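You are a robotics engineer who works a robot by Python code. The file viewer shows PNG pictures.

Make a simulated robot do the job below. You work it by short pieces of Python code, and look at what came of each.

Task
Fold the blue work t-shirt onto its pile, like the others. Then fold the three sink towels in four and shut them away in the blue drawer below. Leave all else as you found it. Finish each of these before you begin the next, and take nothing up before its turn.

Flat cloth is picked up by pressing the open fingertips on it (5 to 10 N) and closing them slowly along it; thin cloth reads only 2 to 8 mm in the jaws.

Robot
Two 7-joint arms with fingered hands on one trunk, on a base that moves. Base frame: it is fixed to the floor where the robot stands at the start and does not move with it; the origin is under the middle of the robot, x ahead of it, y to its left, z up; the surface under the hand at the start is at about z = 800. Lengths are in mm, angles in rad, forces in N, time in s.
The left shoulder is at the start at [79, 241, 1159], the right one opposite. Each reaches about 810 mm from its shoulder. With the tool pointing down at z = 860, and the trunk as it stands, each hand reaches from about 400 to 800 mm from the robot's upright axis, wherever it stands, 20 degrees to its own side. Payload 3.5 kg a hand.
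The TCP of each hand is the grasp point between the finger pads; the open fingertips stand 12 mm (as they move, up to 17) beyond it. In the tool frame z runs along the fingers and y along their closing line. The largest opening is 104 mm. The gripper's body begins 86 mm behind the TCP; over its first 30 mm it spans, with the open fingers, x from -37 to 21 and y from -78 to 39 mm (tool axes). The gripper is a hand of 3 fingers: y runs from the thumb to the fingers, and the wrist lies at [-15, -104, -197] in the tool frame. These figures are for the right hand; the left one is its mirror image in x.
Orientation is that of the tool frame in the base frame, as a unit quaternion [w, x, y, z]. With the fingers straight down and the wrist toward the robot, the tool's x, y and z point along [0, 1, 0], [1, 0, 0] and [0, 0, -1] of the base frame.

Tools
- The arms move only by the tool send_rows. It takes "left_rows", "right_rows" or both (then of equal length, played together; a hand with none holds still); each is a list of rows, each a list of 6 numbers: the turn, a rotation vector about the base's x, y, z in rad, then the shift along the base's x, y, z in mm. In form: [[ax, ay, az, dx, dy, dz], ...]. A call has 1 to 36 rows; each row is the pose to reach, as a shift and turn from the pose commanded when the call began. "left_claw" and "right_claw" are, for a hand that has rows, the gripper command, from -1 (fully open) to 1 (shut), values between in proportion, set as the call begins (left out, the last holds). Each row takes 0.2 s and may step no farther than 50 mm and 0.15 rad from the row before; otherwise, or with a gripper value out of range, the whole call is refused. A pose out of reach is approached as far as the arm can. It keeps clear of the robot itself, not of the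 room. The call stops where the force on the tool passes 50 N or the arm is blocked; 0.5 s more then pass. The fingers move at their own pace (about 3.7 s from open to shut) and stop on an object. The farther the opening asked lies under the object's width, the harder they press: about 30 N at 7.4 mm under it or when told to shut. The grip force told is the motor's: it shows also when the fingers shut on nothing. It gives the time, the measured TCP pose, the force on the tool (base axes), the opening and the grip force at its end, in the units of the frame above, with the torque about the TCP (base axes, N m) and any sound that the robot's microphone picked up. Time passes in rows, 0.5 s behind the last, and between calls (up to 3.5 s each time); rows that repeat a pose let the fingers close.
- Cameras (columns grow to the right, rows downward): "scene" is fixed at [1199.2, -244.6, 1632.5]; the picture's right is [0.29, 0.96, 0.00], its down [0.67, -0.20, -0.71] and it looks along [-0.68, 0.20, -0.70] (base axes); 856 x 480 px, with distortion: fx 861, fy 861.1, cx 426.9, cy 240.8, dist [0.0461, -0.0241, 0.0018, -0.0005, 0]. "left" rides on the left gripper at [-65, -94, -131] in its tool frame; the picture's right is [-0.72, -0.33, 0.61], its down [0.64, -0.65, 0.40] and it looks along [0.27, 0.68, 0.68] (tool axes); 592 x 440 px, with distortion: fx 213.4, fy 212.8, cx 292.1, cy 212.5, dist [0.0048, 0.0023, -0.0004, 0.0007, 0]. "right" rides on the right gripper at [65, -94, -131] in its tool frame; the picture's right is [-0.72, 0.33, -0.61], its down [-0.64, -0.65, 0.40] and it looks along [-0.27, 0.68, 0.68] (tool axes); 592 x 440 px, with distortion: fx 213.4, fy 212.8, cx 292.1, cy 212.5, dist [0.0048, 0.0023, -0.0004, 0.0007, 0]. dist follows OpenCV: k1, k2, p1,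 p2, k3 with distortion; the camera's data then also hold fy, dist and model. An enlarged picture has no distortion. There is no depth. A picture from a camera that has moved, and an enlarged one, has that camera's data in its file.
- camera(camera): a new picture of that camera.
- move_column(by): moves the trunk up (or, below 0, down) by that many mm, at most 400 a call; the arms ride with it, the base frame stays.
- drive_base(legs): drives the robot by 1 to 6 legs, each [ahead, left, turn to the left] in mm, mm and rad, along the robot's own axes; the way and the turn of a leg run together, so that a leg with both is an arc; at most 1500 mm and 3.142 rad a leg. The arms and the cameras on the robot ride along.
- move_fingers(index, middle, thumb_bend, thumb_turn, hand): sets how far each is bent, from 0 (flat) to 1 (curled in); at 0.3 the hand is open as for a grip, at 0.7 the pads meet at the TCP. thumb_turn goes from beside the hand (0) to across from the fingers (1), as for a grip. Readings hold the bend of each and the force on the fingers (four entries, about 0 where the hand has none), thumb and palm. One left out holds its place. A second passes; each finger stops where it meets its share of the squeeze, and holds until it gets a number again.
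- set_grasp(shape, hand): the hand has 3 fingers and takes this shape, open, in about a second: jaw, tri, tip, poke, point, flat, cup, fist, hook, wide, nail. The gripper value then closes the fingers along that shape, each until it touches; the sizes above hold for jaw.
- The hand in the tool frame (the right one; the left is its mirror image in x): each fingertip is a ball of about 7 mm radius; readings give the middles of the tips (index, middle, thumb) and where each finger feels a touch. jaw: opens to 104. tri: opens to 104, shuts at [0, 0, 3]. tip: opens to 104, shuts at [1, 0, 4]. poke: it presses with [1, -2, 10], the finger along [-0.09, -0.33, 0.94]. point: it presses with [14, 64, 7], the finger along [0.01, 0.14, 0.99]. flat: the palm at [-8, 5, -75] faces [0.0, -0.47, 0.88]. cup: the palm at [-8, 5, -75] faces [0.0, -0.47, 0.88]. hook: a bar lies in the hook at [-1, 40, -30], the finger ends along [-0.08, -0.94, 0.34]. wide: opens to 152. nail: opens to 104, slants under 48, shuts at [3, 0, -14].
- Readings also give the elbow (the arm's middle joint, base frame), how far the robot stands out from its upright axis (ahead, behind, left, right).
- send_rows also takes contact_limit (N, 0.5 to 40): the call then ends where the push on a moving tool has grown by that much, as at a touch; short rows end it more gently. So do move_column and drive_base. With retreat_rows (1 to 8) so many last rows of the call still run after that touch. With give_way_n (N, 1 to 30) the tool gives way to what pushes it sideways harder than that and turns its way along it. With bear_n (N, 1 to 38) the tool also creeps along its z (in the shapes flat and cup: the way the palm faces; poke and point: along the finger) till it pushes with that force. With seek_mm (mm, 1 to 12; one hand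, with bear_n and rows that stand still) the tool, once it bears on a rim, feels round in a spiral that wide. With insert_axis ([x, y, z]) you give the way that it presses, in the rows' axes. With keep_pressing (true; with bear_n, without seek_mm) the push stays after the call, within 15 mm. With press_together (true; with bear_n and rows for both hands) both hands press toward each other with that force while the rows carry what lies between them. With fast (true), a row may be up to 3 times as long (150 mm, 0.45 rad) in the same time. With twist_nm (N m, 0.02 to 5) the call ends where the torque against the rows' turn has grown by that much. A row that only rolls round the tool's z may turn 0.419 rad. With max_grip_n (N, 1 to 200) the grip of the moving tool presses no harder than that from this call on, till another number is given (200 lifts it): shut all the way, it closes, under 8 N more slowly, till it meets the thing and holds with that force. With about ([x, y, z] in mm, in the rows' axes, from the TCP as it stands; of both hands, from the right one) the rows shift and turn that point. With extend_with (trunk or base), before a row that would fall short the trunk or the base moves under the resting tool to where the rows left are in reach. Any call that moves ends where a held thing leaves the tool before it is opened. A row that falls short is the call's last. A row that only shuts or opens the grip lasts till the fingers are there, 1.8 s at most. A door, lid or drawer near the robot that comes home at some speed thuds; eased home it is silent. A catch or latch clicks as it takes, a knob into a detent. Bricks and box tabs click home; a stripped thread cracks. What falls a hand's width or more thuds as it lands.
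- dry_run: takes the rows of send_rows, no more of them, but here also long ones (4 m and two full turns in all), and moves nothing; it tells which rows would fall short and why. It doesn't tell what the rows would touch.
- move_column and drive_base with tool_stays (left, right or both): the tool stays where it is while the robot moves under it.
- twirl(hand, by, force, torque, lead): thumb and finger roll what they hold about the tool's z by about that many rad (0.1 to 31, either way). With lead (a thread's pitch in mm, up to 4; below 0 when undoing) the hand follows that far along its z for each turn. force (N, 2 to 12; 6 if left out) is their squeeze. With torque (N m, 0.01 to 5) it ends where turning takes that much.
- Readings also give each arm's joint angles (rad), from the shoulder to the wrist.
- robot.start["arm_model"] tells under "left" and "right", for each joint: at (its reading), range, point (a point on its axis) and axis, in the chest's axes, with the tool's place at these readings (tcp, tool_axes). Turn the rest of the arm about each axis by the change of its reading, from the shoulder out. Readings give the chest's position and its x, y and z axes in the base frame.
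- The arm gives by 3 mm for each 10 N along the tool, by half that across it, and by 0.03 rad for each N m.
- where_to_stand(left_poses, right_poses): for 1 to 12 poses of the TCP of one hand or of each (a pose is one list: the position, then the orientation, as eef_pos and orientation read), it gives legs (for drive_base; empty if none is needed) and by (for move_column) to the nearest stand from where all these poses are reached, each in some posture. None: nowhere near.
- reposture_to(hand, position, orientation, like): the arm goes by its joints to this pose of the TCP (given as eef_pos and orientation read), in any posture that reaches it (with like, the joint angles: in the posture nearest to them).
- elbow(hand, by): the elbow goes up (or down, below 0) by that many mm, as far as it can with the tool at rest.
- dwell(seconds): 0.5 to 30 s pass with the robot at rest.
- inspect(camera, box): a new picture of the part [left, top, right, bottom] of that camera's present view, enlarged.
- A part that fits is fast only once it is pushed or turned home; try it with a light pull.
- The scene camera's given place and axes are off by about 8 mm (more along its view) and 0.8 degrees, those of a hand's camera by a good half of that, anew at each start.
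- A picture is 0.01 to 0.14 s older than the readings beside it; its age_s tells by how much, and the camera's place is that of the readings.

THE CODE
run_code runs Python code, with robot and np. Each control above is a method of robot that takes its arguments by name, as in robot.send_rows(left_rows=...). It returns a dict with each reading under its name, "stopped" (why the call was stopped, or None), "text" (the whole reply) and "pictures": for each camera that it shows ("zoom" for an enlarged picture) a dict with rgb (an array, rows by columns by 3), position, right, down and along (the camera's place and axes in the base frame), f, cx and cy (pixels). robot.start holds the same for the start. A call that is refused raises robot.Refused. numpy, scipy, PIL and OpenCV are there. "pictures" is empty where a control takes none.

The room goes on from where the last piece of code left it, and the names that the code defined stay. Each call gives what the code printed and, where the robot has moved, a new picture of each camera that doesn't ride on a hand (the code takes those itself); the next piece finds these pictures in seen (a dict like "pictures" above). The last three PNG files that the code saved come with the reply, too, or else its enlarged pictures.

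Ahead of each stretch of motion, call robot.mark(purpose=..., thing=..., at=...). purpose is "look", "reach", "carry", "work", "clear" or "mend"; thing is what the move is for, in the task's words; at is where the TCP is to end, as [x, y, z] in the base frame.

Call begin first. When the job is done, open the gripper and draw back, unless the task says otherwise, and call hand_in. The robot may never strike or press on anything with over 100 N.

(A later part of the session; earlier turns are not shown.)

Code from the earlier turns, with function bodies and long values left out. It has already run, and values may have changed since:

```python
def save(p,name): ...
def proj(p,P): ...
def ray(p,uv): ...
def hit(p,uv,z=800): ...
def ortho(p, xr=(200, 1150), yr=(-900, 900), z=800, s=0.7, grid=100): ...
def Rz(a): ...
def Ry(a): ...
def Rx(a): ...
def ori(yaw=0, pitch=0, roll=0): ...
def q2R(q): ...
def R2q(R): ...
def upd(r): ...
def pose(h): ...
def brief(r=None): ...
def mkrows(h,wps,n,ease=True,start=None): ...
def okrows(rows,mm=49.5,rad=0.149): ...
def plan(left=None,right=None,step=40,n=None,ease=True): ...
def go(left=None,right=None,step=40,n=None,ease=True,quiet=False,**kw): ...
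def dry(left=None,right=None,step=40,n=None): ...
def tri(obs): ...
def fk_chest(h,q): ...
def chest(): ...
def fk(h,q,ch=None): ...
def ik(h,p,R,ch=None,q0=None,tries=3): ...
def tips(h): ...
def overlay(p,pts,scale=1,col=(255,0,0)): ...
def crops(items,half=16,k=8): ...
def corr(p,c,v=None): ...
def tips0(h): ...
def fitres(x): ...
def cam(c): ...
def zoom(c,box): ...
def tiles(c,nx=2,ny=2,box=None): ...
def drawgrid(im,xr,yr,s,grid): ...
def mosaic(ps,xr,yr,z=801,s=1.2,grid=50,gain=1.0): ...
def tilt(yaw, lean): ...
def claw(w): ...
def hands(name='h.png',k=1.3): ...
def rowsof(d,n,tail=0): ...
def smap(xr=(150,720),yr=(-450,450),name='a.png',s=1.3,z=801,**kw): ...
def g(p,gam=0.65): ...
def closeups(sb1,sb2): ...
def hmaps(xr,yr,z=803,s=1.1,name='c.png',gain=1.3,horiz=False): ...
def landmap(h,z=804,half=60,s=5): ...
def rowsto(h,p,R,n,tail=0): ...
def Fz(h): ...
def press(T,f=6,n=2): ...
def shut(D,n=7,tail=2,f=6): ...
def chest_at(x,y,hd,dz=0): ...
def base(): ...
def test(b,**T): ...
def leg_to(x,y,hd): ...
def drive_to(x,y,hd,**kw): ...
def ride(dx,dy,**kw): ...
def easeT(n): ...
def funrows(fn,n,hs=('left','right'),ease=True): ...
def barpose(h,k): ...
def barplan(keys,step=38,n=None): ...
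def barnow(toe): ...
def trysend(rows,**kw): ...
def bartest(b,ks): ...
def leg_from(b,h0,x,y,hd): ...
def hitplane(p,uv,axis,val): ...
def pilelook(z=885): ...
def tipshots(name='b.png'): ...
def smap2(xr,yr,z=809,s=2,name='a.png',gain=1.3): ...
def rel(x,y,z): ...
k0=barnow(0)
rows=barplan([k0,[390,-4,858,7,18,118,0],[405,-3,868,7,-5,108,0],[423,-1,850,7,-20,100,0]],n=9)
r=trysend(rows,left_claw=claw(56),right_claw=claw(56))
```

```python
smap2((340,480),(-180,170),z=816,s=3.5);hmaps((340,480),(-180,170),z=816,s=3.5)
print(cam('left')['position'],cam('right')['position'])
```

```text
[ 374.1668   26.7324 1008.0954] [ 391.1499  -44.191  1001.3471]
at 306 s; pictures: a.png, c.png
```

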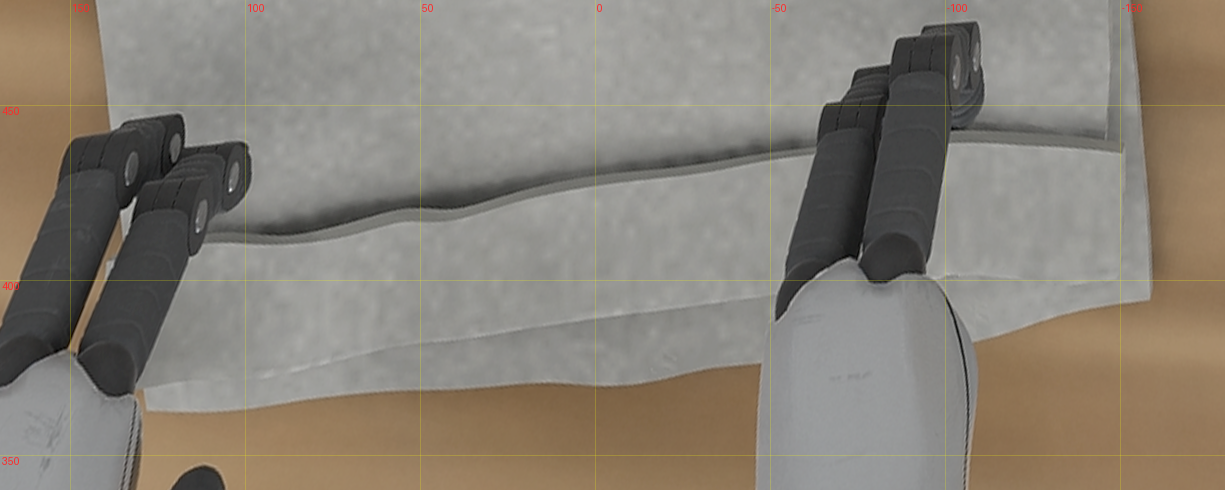

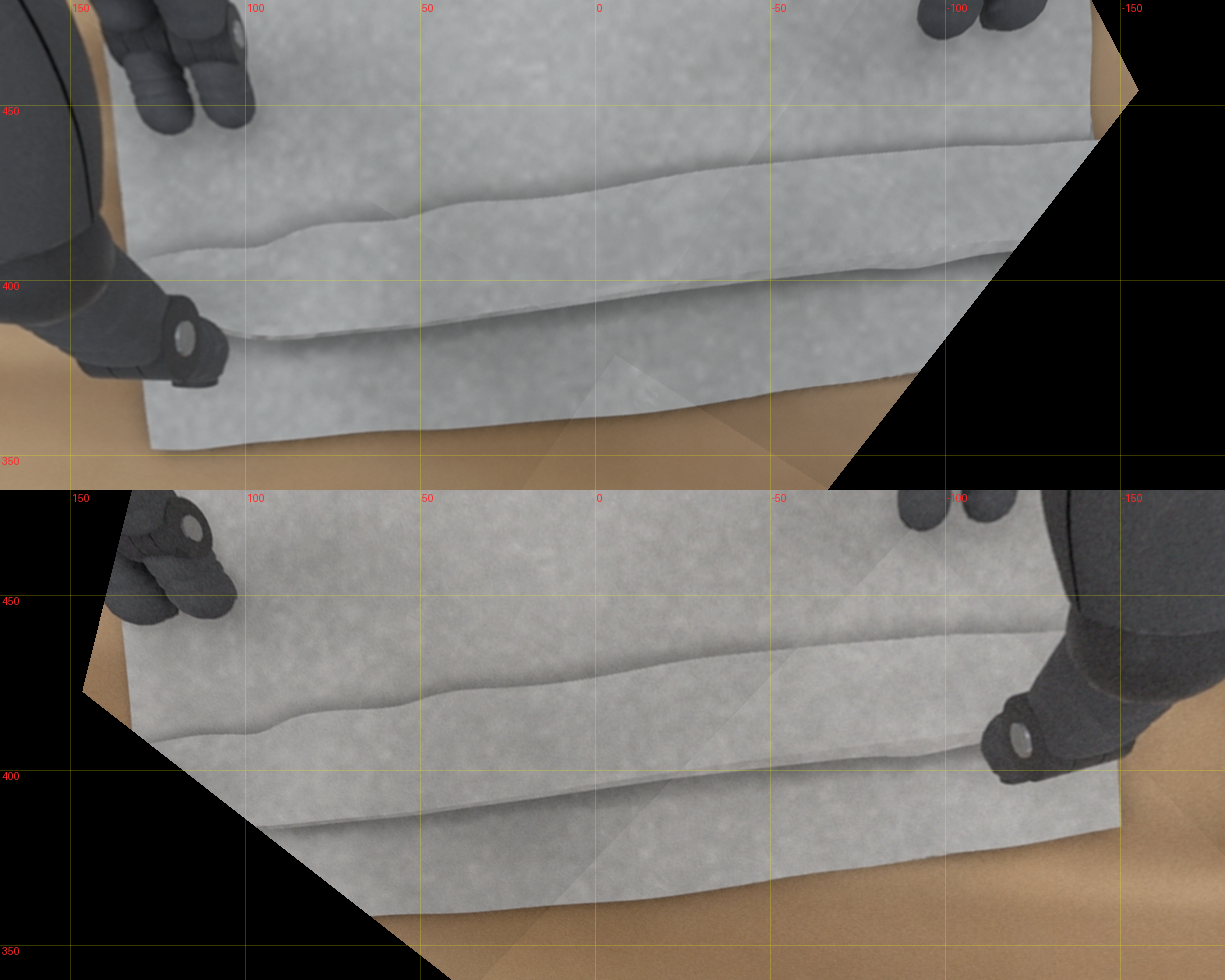

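```python
robot.mark(purpose='work',thing='white sink towel',at=[316,88,842])
d=np.array([-np.cos(np.radians(7)),-np.sin(np.radians(7)),0])
pl,_=pose('left');pr,_=pose('right')
go([(pl+d*10+[0,0,-12],None),(pl+d*25+[0,0,-12.5],None),(pl+d*55+[0,0,-12],None)],[(pr+d*8+[0,0,-12.5],None),(pr+d*22+[0,0,-13],None),(pr+d*52+[0,0,-12.5],None)],n=7)
print(tips('left'),tips('right'))
smap2((320,640),(-200,200),z=812);tipshots()
```

```text
left [356.1  91.9 837.3] z [-0.34 -0.03 -0.94] y [ 0.93  0.12 -0.34] F [0.1, 0.6, 1.3] w 54.1 g 0.0 q [1.564, 0.429, -1.681, 1.684, 1.091, -1.374, 1.45]
right [ 384.1 -106.9  836.8] z [-0.34 -0.04 -0.94] y [ 0.93  0.11 -0.34] F [0.9, 0.6, 1.1] w 54.7 g 0.1 q [1.674, 0.527, -1.819, 1.618, 1.229, -1.141, 1.082]
t 308.7 base [-144.6, 14.2, 0.003] chest [-83.4, 15.1, 1163.0] [0.9864, 0.0019, -0.1644] [-256.0, 498.0]
[[387.9235  89.886  820.7099]
 [386.3362 106.9113 821.9255]
 [321.7374  87.7075 846.8458]] [[ 414.9882  -97.3703  820.9731]
 [ 417.256  -114.5218  821.1309]
 [ 349.727  -111.7205  845.7998]]
at 309 s; pictures: scene, a.png, b.png
```

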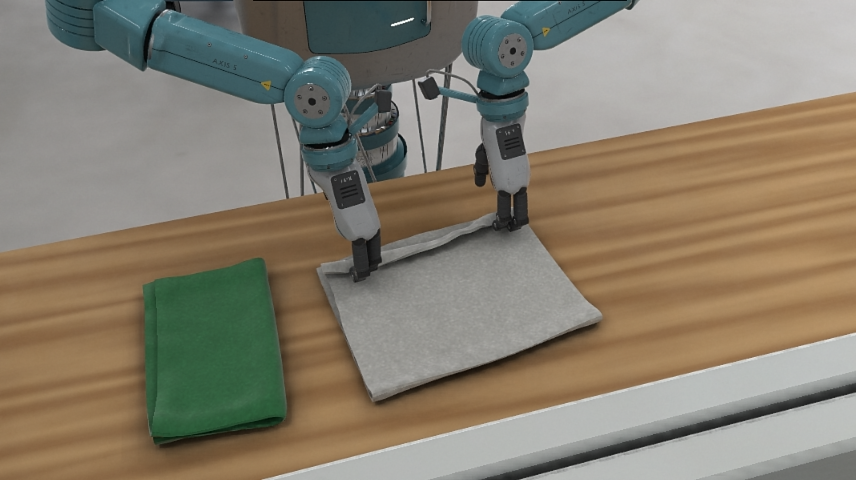

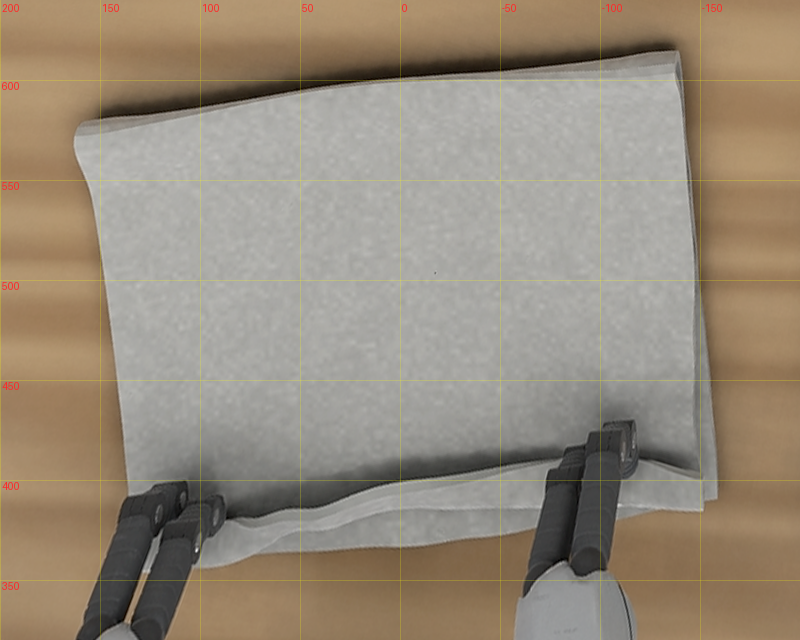

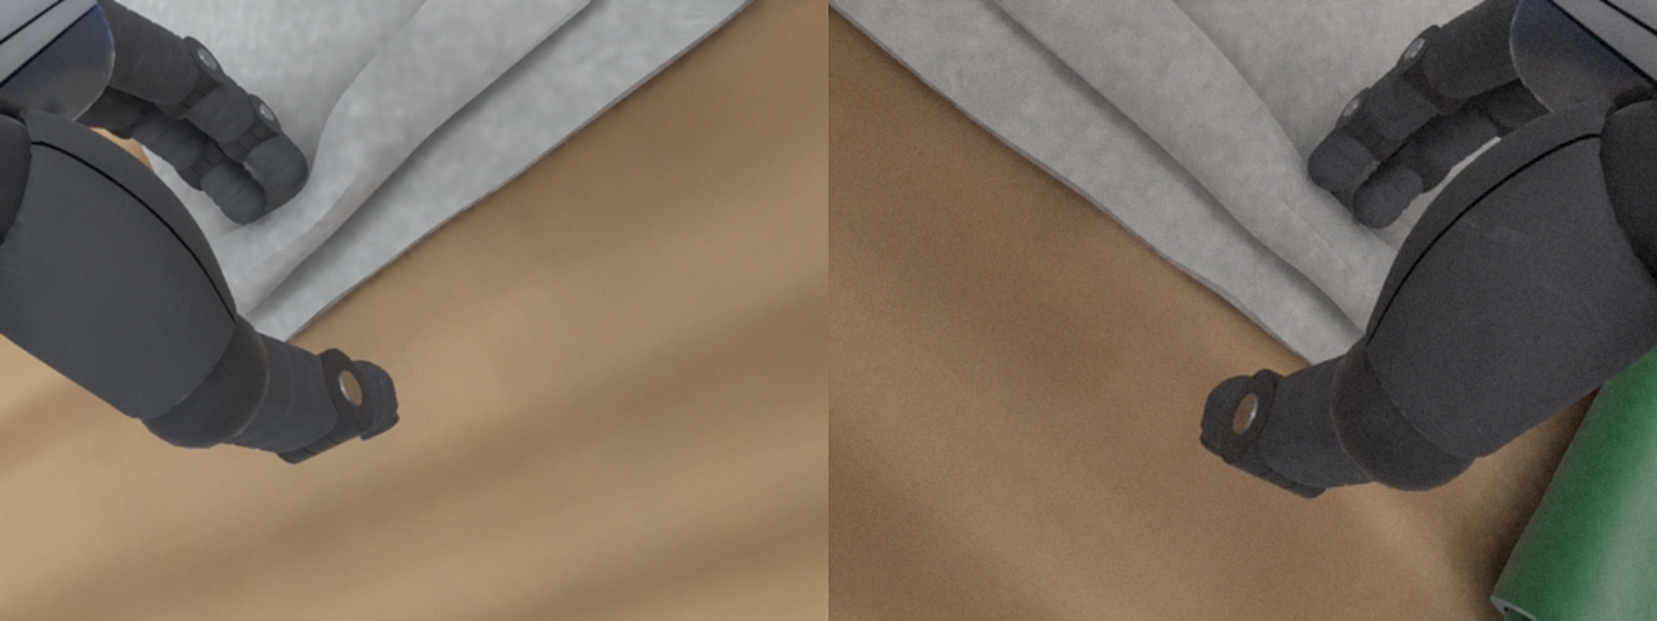

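```python
pl,_=pose('left');pr,_=pose('right')
go([(pl+d*20,None),(pl+d*40+[0,0,1],None),(pl+d*48+[0,0,15],None),(pl+d*35+[0,15,70],ori(-5,-10))],[(pr+d*20,None),(pr+d*40+[0,0,1],None),(pr+d*48+[0,0,15],None),(pr+d*30+[0,-10,70],ori(15,-10))],n=9)
smap2((320,640),(-200,200),z=810);hmaps((320,640),(-200,200),z=810,s=1.8,horiz=True)
```

```text
left [321.8 102.3 907.4] z [-0.17  0.01 -0.98] y [ 0.98 -0.08 -0.17] F [-0.3, 0.1, 0.2] w 54.1 g 0.1 q [1.688, 0.579, -1.648, 2.065, 1.018, -1.429, 1.452]
right [ 354.  -120.6  906.8] z [-0.17 -0.05 -0.98] y [ 0.95  0.26 -0.18] F [-0.2, 0.9, 0.1] w 54.7 g 0.0 q [1.808, 0.728, -1.787, 1.993, 1.121, -1.164, 1.124]
t 311.0 base [-144.6, 14.2, 0.003] chest [-82.8, 15.1, 1161.1] [0.9861, 0.0019, -0.1662] [-256.0, 498.0]
at 311 s; pictures: scene, a.png, c.png
```

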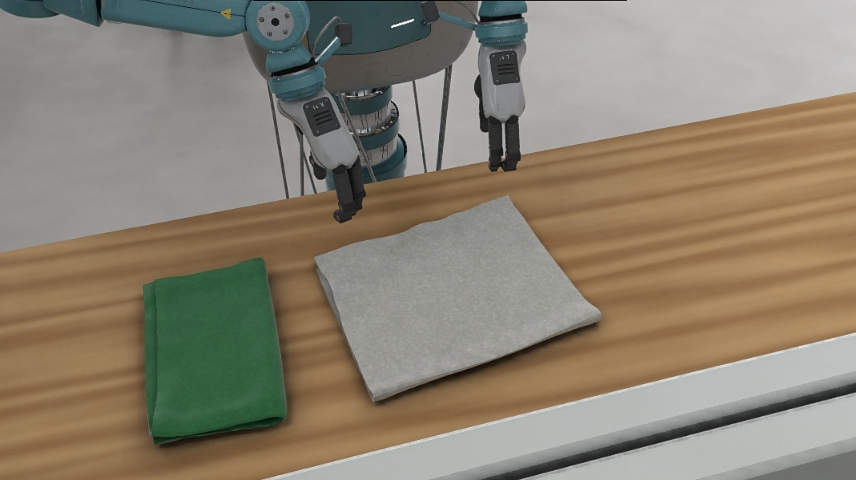

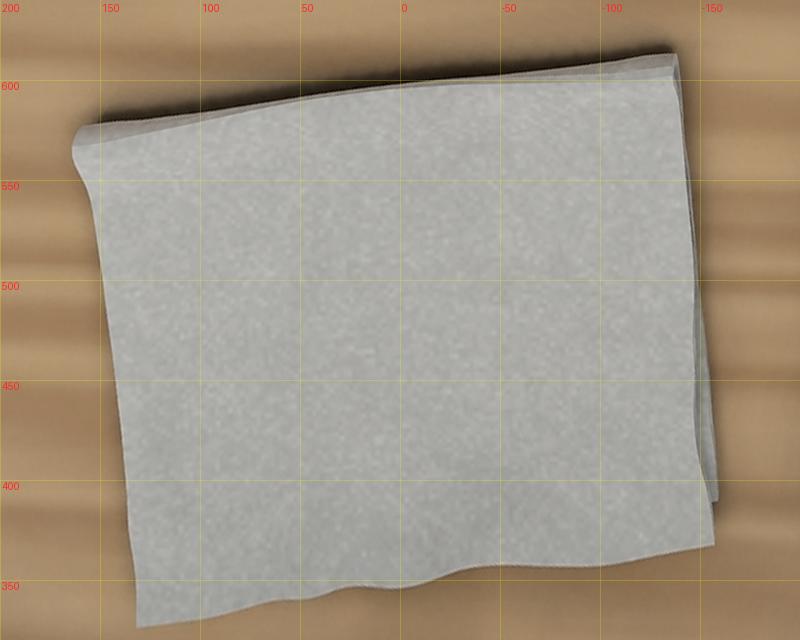

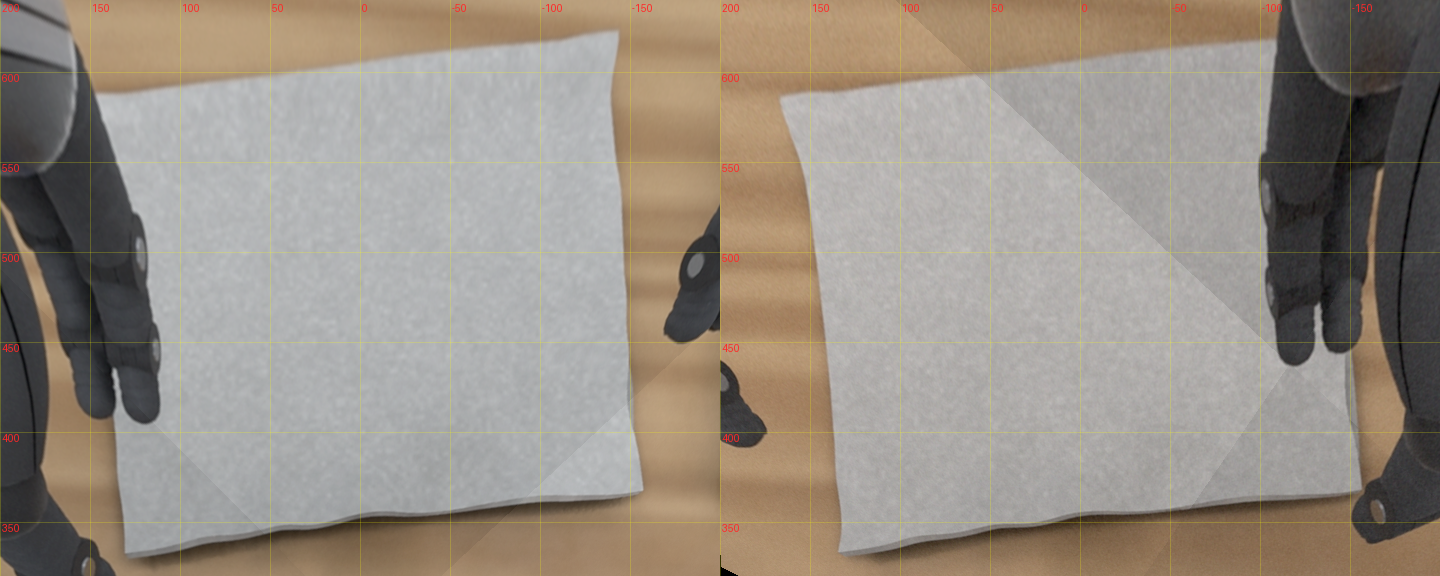

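```python
B=(46,-76,14)
PL=np.array([378,105,817.5]);PR=np.array([562,124,817.5])
u=np.array([np.sin(np.radians(6)),-np.cos(np.radians(6)),0])   # fold direction (to the right)
EL=PL+u*215+[0,0,20];ER=PR+u*220+[0,0,20]
print(EL,ER)
test(B,left=[(PL,ori(-84,0)),((PL+EL)/2+[0,0,90],ori(-84,-16)),(EL,ori(-84,-32))],right=[(PR,ori(96,0)),((PR+ER)/2+[0,0,90],ori(96,11)),(ER,ori(96,22))])
def torel(p,R,B):
    # pose that, taken now, becomes (p,R) after driving to B
    b,h=base();d=Rz(-B[2])@(np.array(p,float)-[B[0],B[1],0]);return np.array([b[0],b[1],0])+Rz(h)@d, Rz(h-B[2])@R
tl=torel(PL+[0,0,70],ori(-84,0),B);tr=torel(PR+[0,0,70],ori(96,0),B);print(tl[0],tr[0])
pl,_=pose('left');pr,_=pose('right')
rows=plan([((260,190,915),ori(-50,-3)),tl],[((395,0,925),ori(55,-3)),tr],step=40)
print(len(rows['left_rows']),robot.dry_run(**rows)['text'][:600])
```

```text
[ 400.4736 -108.8222  837.5   ] [584.9963 -94.7948 837.5   ]
(46, -76, 14)
   l 0 [ 1.54  0.82 -1.86  2.05  1.63 -0.69 -0.64]
   l 0 [ 1.77  0.33 -1.69  2.01  1.57 -1.09 -0.04]
   l 0 [ 1.52 -0.24 -1.7   1.44  1.37 -1.38 -0.01]
   r 0 [ 1.41  0.1  -1.52  1.03  1.66 -0.87 -0.65]
   r 0 [ 1.65  0.59 -1.67  1.52  2.07 -0.72 -0.78]
   r 0 [ 1.54  0.84 -1.88  1.45  2.76 -0.69 -1.66]
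[221.1443 110.2005 887.5   ] [404.3245  84.4705 887.5   ]
15 every row is in reach
left fingertips at the last pose, as now bent (base frame): [[210.0, 77.0, 883.0], [227.0, 75.0, 883.0], [226.0, 147.0, 884.0]]
right fingertips at the last pose, as now bent (base frame): [[403.0, 120.0, 884.0], [420.0, 118.0, 884.0], [399.0, 49.0, 885.0]]
at 311 s; pictures: scene
```

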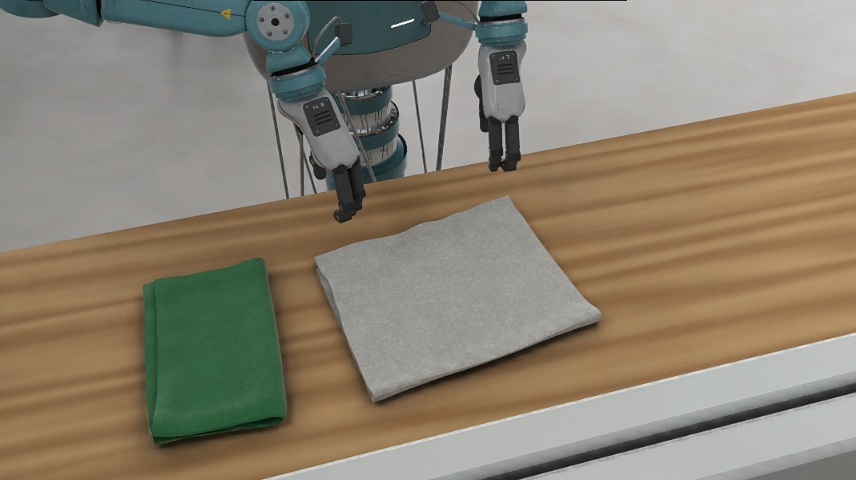

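```python
robot.mark(purpose='reach',thing='white sink towel',at=[378,105,817])
r=trysend(rows,left_claw=claw(33),right_claw=claw(33))
drive_to(*B)
print(tips('left'),tips('right'))
hmaps((300,640),(-60,220),z=810,s=2.2,horiz=True)
```

```text
left [220.9 110.1 888. ] z [ 0. -0. -1.] y [-0.14 -0.99 -0.  ] F [-0.9, 0.9, 0.2] w 31.7 g 0.1 q [1.623, 0.873, -1.707, 2.157, 1.709, -0.846, -0.555]
right [403.8  84.5 888.6] z [-0.01  0.   -1.  ] y [0.14 0.99 0.  ] F [-0.8, 1.3, 0.7] w 32.3 g 0.0 q [1.581, 0.154, -1.571, 1.164, 1.758, -0.909, -0.532]
t 314.6 base [-144.6, 14.2, 0.003] chest [-83.3, 15.1, 1162.0] [0.9863, 0.0019, -0.1652] [-256.0, 498.0]
leg [ 178.516 -113.202    0.242]
left [382.  103.9 887.5] z [ 0.  0. -1.] y [ 0.1 -1.   0. ] F [-0.5, 0.6, 0.2] w 31.7 g 0.1 q [1.621, 0.873, -1.707, 2.154, 1.71, -0.848, -0.555]
right [566.  121.8 888.4] z [-0.01  0.   -1.  ] y [-0.1  1.   0. ] F [0.6, 1.1, -0.6] w 32.3 g 0.0 q [1.581, 0.154, -1.571, 1.164, 1.756, -0.909, -0.532]
t 316.7 base [50.6, -73.0, 0.236] chest [108.7, -60.2, 1162.0] [0.9582, 0.2339, -0.165] [-256.0, 498.0]
(array([ 50.6, -73. ]), np.float64(13.715242604757394))
[[378.787   80.3726 883.7   ]
 [395.3171  81.8976 882.8   ]
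 [379.2255 129.0492 885.1   ]] [[558.6679 143.9985 884.2824]
 [574.4764 146.7578 884.6908]
 [568.3706  97.5219 885.5442]]
at 317 s; pictures: scene, c.png
```

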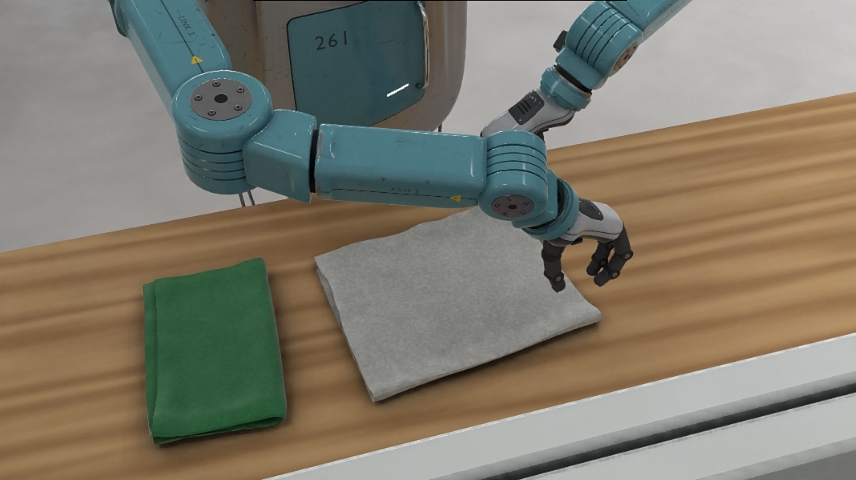

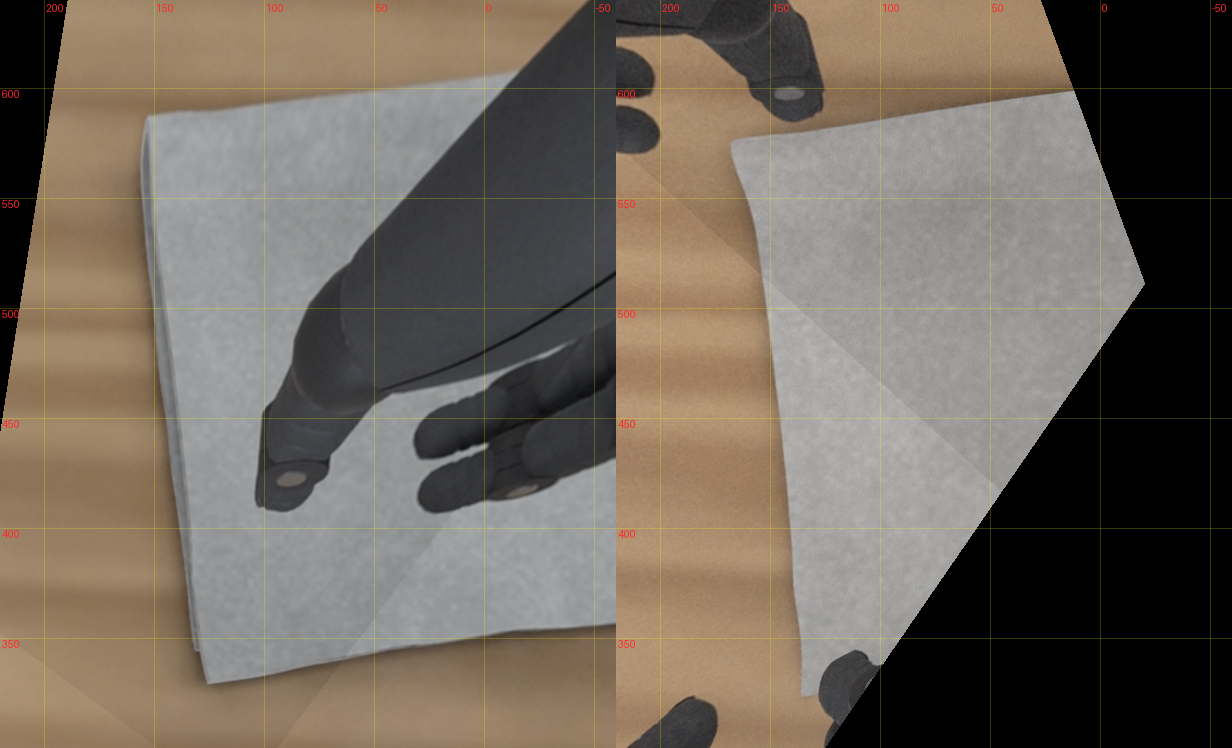

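```python
PL=np.array([379,103.5,817.5]);PR=np.array([559,123,817.5])
go([(PL+[0,0,6],ori(-84,0))],[(PR+[0,0,6],ori(96,0))],n=4)
press({'left':(PL,ori(-84,0)),'right':(PR,ori(96,0))},f=7)
robot.mark(purpose='work',thing='white sink towel',at=[400,-110,838])
shut({'left':u*13,'right':u*13},f=7)
tipshots()
```

```text
left [379.2 103.4 823. ] z [-0. -0. -1.] y [ 0.11 -0.99 -0.  ] F [-0.2, 0.9, 0.8] w 31.7 g 0.0 q [1.48, 0.845, -1.766, 2.084, 1.58, -0.752, -0.592]
right [559.6 123.  824.1] z [ 0. -0. -1.] y [-0.11  0.99 -0.  ] F [0.6, 0.7, 1.2] w 32.6 g 0.0 q [1.459, 0.122, -1.59, 1.101, 1.695, -0.833, -0.599]
t 317.8 base [50.9, -73.2, 0.236] chest [109.1, -60.4, 1162.1] [0.9581, 0.234, -0.1651] [-256.0, 498.0]
left [379.6 103.  817.5] z [ 0. -0. -1.] y [ 0.1  -0.99  0.  ] F [-0.7, 1.9, 6.6] w 33.0 g 0.1 q [1.464, 0.841, -1.766, 2.072, 1.574, -0.742, -0.613]
right [559.  123.5 817.2] z [ 0.  0. -1.] y [-0.11  0.99 -0.  ] F [0.6, 0.7, 6.6] w 30.1 g 0.0 q [1.443, 0.115, -1.588, 1.086, 1.691, -0.826, -0.613]
t 319.4 base [50.9, -73.2, 0.236] chest [108.7, -60.6, 1162.1] [0.9582, 0.234, -0.1647] [-256.0, 498.0]
left [381.5  90.4 818.2] z [ 0.01 -0.   -1.  ] y [ 0.1  -0.99  0.  ] F [1.3, 1.8, 6.4] w 0.0 g 29.9 q [1.464, 0.803, -1.765, 2.072, 1.538, -0.74, -0.555]
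right [559.8 111.3 817.2] z [ 0.  0. -1.] y [-0.11  0.99  0.  ] F [0.3, 2.2, 6.3] w 0.0 g 29.7 q [1.442, 0.161, -1.587, 1.136, 1.684, -0.824, -0.604]
t 321.7 base [51.0, -73.1, 0.236] chest [108.7, -60.5, 1162.1] [0.9582, 0.234, -0.1647] [-256.0, 498.0]
at 322 s; pictures: scene, b.png
```

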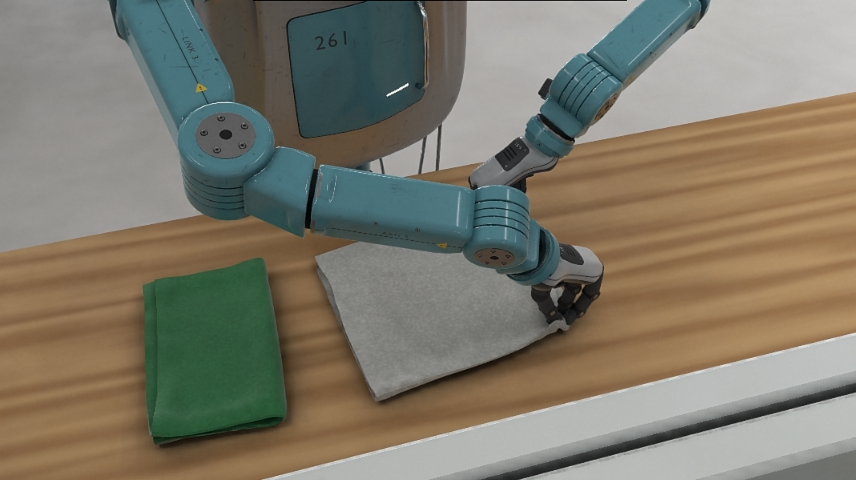

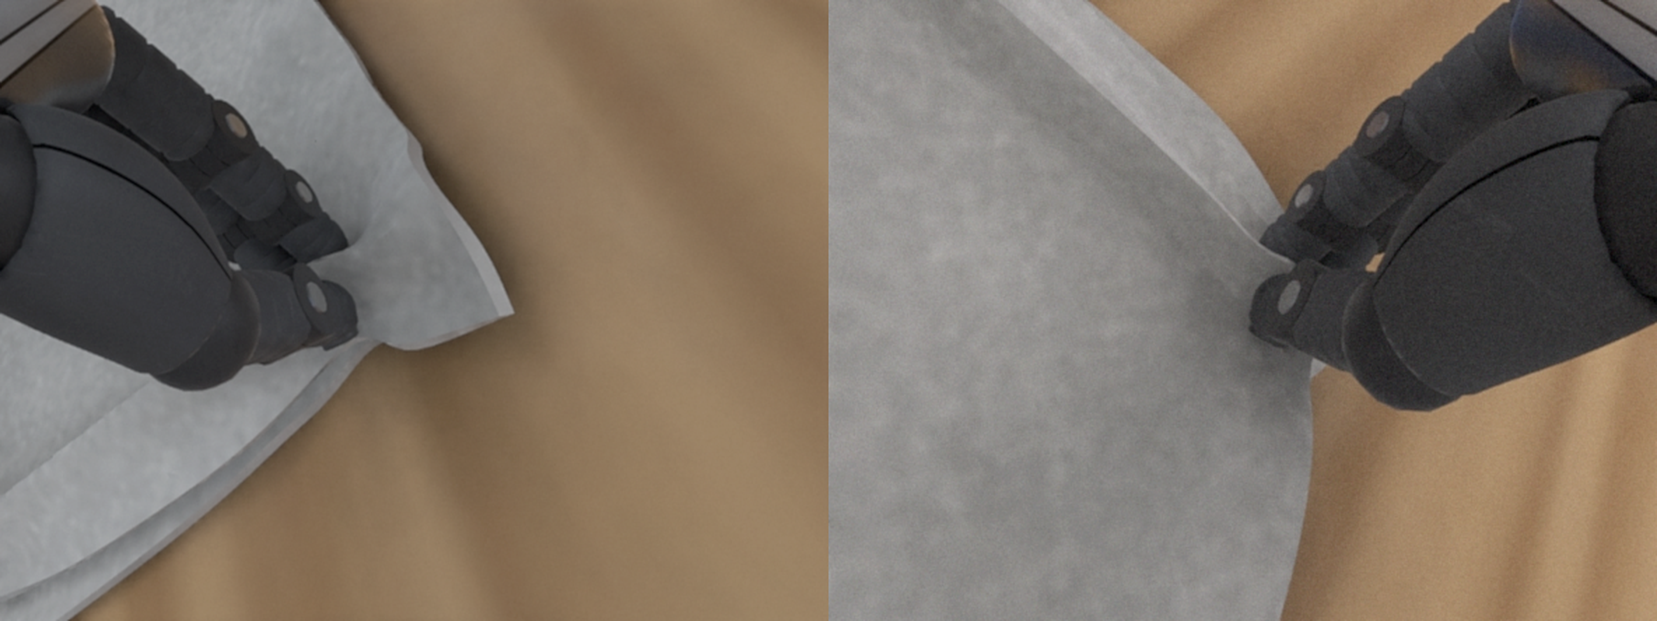

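```python
pl,_=pose('left');pr,_=pose('right')
EL=np.array([404,-120,838.]);ER=np.array([583,-107,838.])
def mixp(a,b,t,z): p=a+(b-a)*t;p[2]=z;return p
L=[(mixp(pl,EL,.04,845),ori(-84,-3)),(mixp(pl,EL,.25,895),ori(-84,-10)),(mixp(pl,EL,.52,916),ori(-84,-17))]
R=[(mixp(pr,ER,.04,845),ori(96,2)),(mixp(pr,ER,.25,895),ori(96,7)),(mixp(pr,ER,.52,916),ori(96,12))]
r=trysend(plan(L,R,n=8))
hands()
```

```text
left [391.8 -19.  912.9] z [-0.03  0.3  -0.95] y [ 0.1  -0.95 -0.3 ] F [1.0, 0.6, -0.6] w 0.0 g 29.9 q [1.761, 0.257, -1.682, 1.981, 1.545, -1.122, 0.023]
right [572.2  -3.9 912.1] z [-0.02  0.21 -0.98] y [-0.1   0.97  0.21] F [-1.3, 0.9, -0.2] w 0.0 g 29.7 q [1.443, 0.658, -1.391, 1.592, 1.861, -0.857, -0.714]
t 323.9 base [50.9, -73.1, 0.236] chest [109.5, -60.3, 1161.6] [0.958, 0.234, -0.1657] [-256.0, 498.0]
at 324 s; pictures: scene, h.png
```

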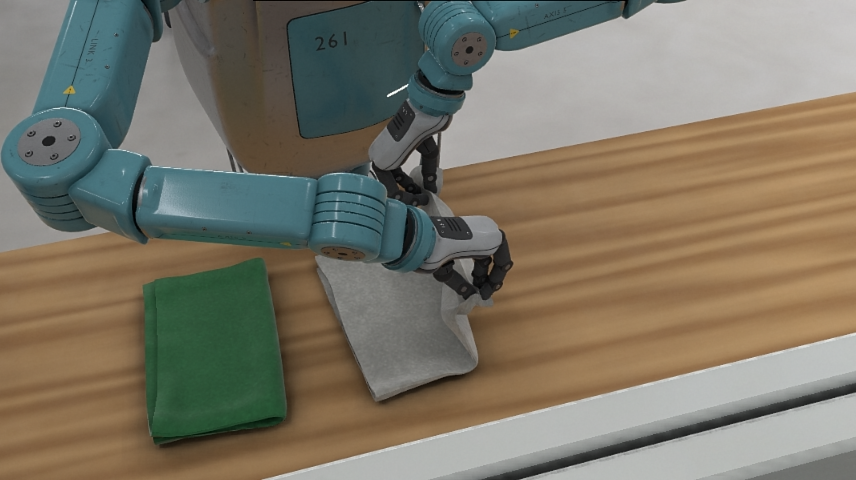

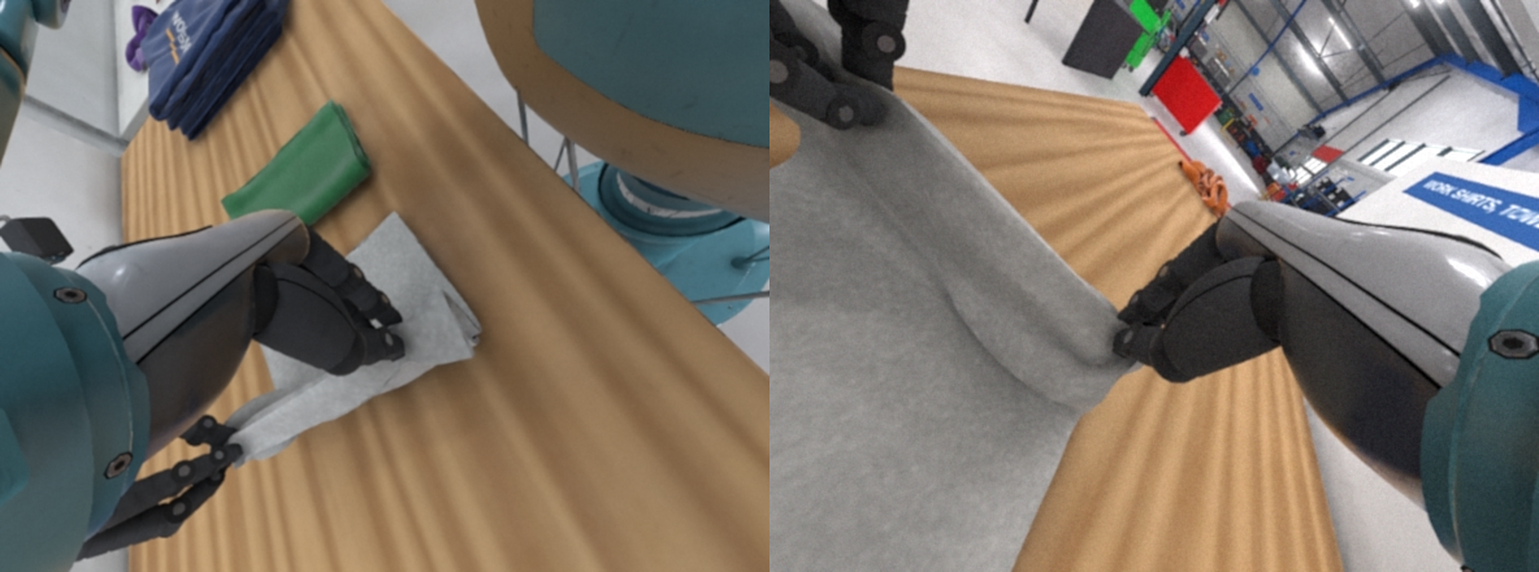

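```python
L=[(mixp(pl,EL,.8,890),ori(-84,-25)),(EL,ori(-84,-32))]
R=[(mixp(pr,ER,.8,890),ori(96,18)),(ER,ori(96,22))]
r=trysend(plan(L,R,n=7))
robot.mark(purpose='clear',thing='white sink towel',at=list(EL))
r=upd(robot.send_rows(left_rows=rowsof([0,0,0],1),right_rows=rowsof([0,0,0],1),left_claw=claw(33),right_claw=claw(33)));brief(r)
print(tips('left'),tips('right'))
hands();hmaps((300,660),(-220,60),z=818,s=2.2,horiz=True)
```

```text
left [ 404.2 -119.9  838.8] z [-0.06  0.53 -0.85] y [ 0.09 -0.84 -0.53] F [0.4, -0.2, -0.6] w 0.0 g 30.4 q [1.504, -0.271, -1.682, 1.41, 1.358, -1.401, -0.003]
right [ 582.9 -106.7  839.4] z [-0.04  0.37 -0.93] y [-0.1   0.92  0.37] F [-1.0, 0.6, 2.5] w 0.0 g 29.4 q [1.107, 0.876, -1.211, 1.494, 2.19, -0.878, -1.319]
t 326.3 base [50.9, -73.2, 0.236] chest [109.1, -60.4, 1162.0] [0.9581, 0.234, -0.1651] [-256.0, 498.0]
left [ 404.3 -119.6  838.7] z [-0.06  0.53 -0.85] y [ 0.09 -0.84 -0.53] F [-0.2, -0.3, -1.3] w 32.6 g 0.0 q [1.504, -0.271, -1.684, 1.412, 1.36, -1.401, -0.002]
right [ 583.1 -106.8  838.3] z [-0.04  0.37 -0.93] y [-0.1   0.92  0.37] F [-0.3, 0.3, 0.2] w 32.3 g 18.4 q [1.107, 0.874, -1.213, 1.492, 2.189, -0.876, -1.319]
t 327.7 base [50.9, -73.2, 0.236] chest [109.3, -60.4, 1162.0] [0.9581, 0.234, -0.1654] [-256.0, 498.0]
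[[ 400.379  -138.0218  822.2844]
 [ 417.252  -135.9229  822.116 ]
 [ 401.9241  -97.7691  849.0438]] [[ 574.8231  -88.1478  842.8133]
 [ 591.2853  -84.0331  843.2888]
 [ 583.9413 -119.7733  832.2695]]
at 328 s; pictures: scene, h.png, c.png
```

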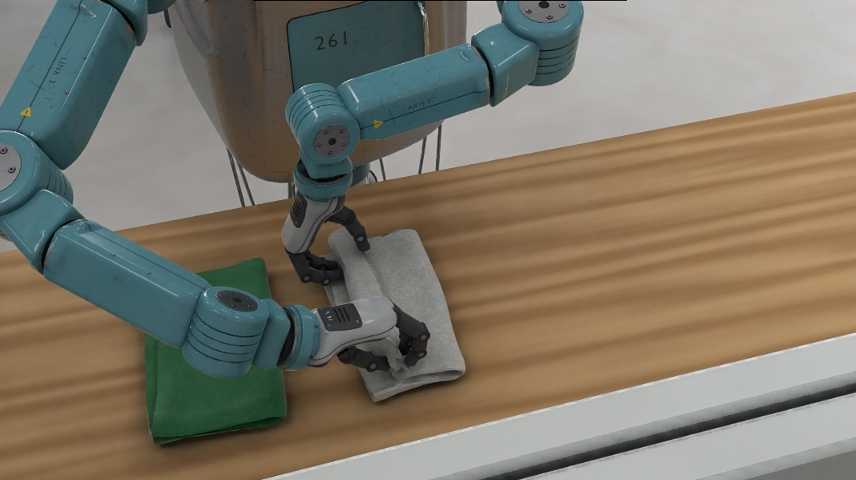

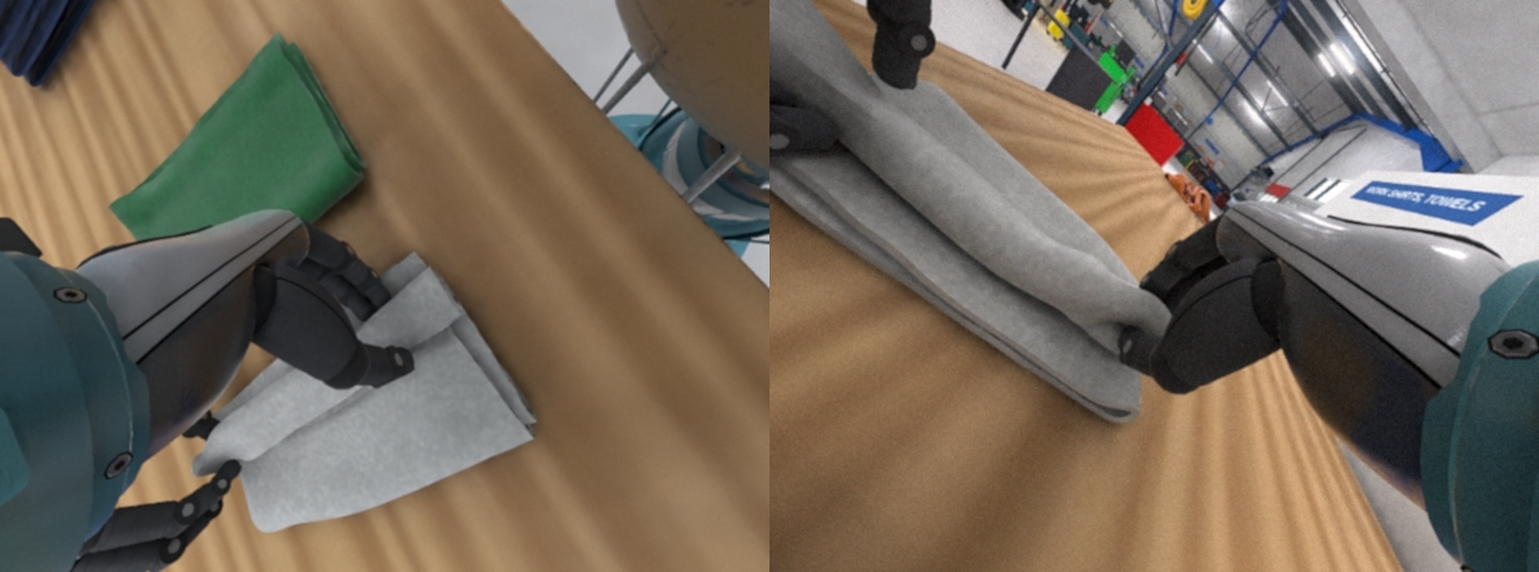

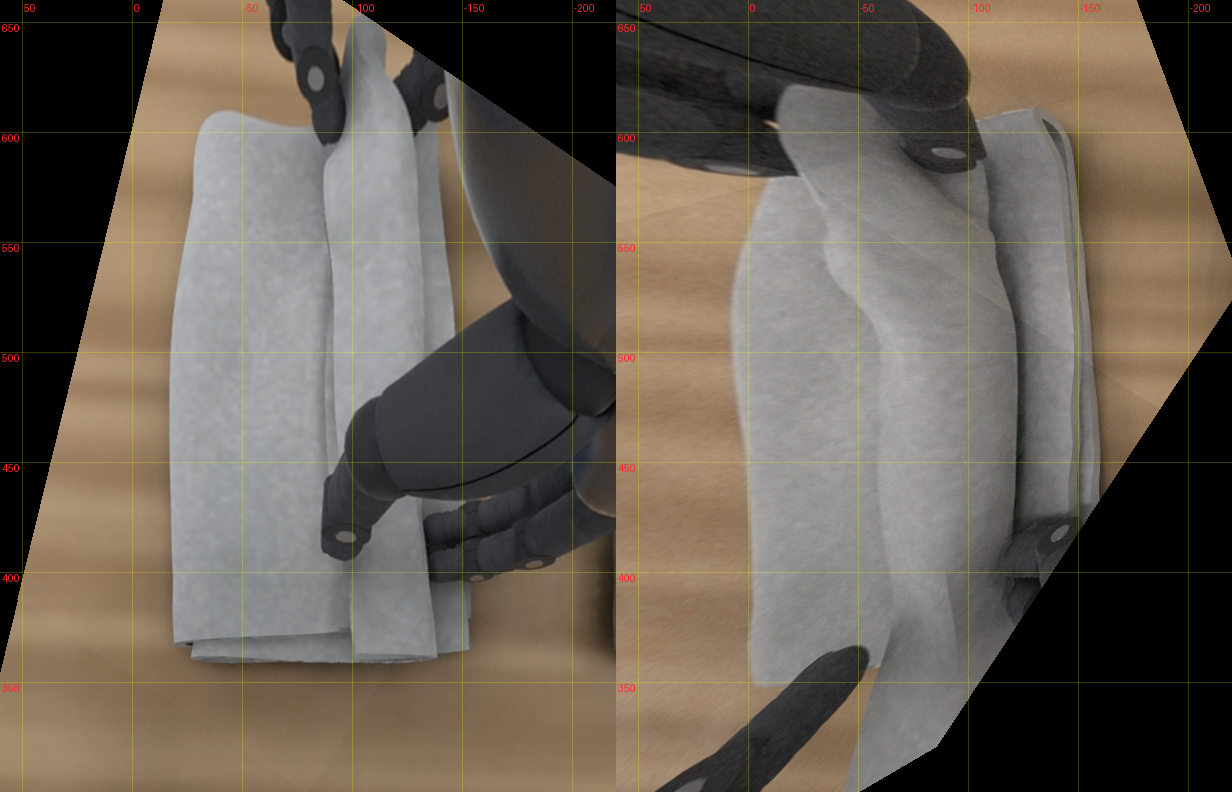

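```python
robot.mark(purpose='reach',thing='white sink towel',at=[415,-92,850])
pl,Rl=pose('left');pr,Rr=pose('right')
L=[(pl+[0,-8,12],ori(-84,-28)),(pl+[3,-2,38],ori(-84,-10)),((416,-92,870),ori(-84,14)),((418,-90,852),ori(-84,18))]
R=[(pr+[0,-10,8],ori(96,20)),(pr+[-3,-10,40],ori(96,5)),((562,-86,874),ori(96,-14)),((558,-82,853),ori(96,-18))]
r=trysend(plan(L,R,n=9),left_claw=claw(48),right_claw=claw(48))
print(tips('left'),tips('right'))
hands();hmaps((300,660),(-220,60),z=822,s=2.2,horiz=True)
```

```text
left [417.3 -90.4 851.5] z [ 0.03 -0.31 -0.95] y [ 0.1  -0.95  0.31] F [-0.1, 1.7, 1.2] w 46.4 g 0.0 q [1.117, 0.379, -1.386, 1.873, 1.353, -0.764, -0.429]
right [558.3 -82.  853.3] z [ 0.03 -0.3  -0.95] y [-0.1   0.95 -0.31] F [0.5, 1.6, 0.1] w 47.7 g 0.0 q [1.543, 0.62, -1.58, 1.653, 1.541, -1.157, -0.435]
t 331.1 base [50.9, -73.2, 0.236] chest [109.4, -60.3, 1161.8] [0.9581, 0.234, -0.1655] [-256.0, 498.0]
[[ 414.7848 -121.188   857.1366]
 [ 432.0966 -120.373   857.8134]
 [ 414.3623  -61.1933  838.607 ]] [[ 549.7361  -53.9017  839.8109]
 [ 566.8061  -52.7042  840.1097]
 [ 561.6396 -112.9887  861.2346]]
at 331 s; pictures: scene, h.png, c.png
```

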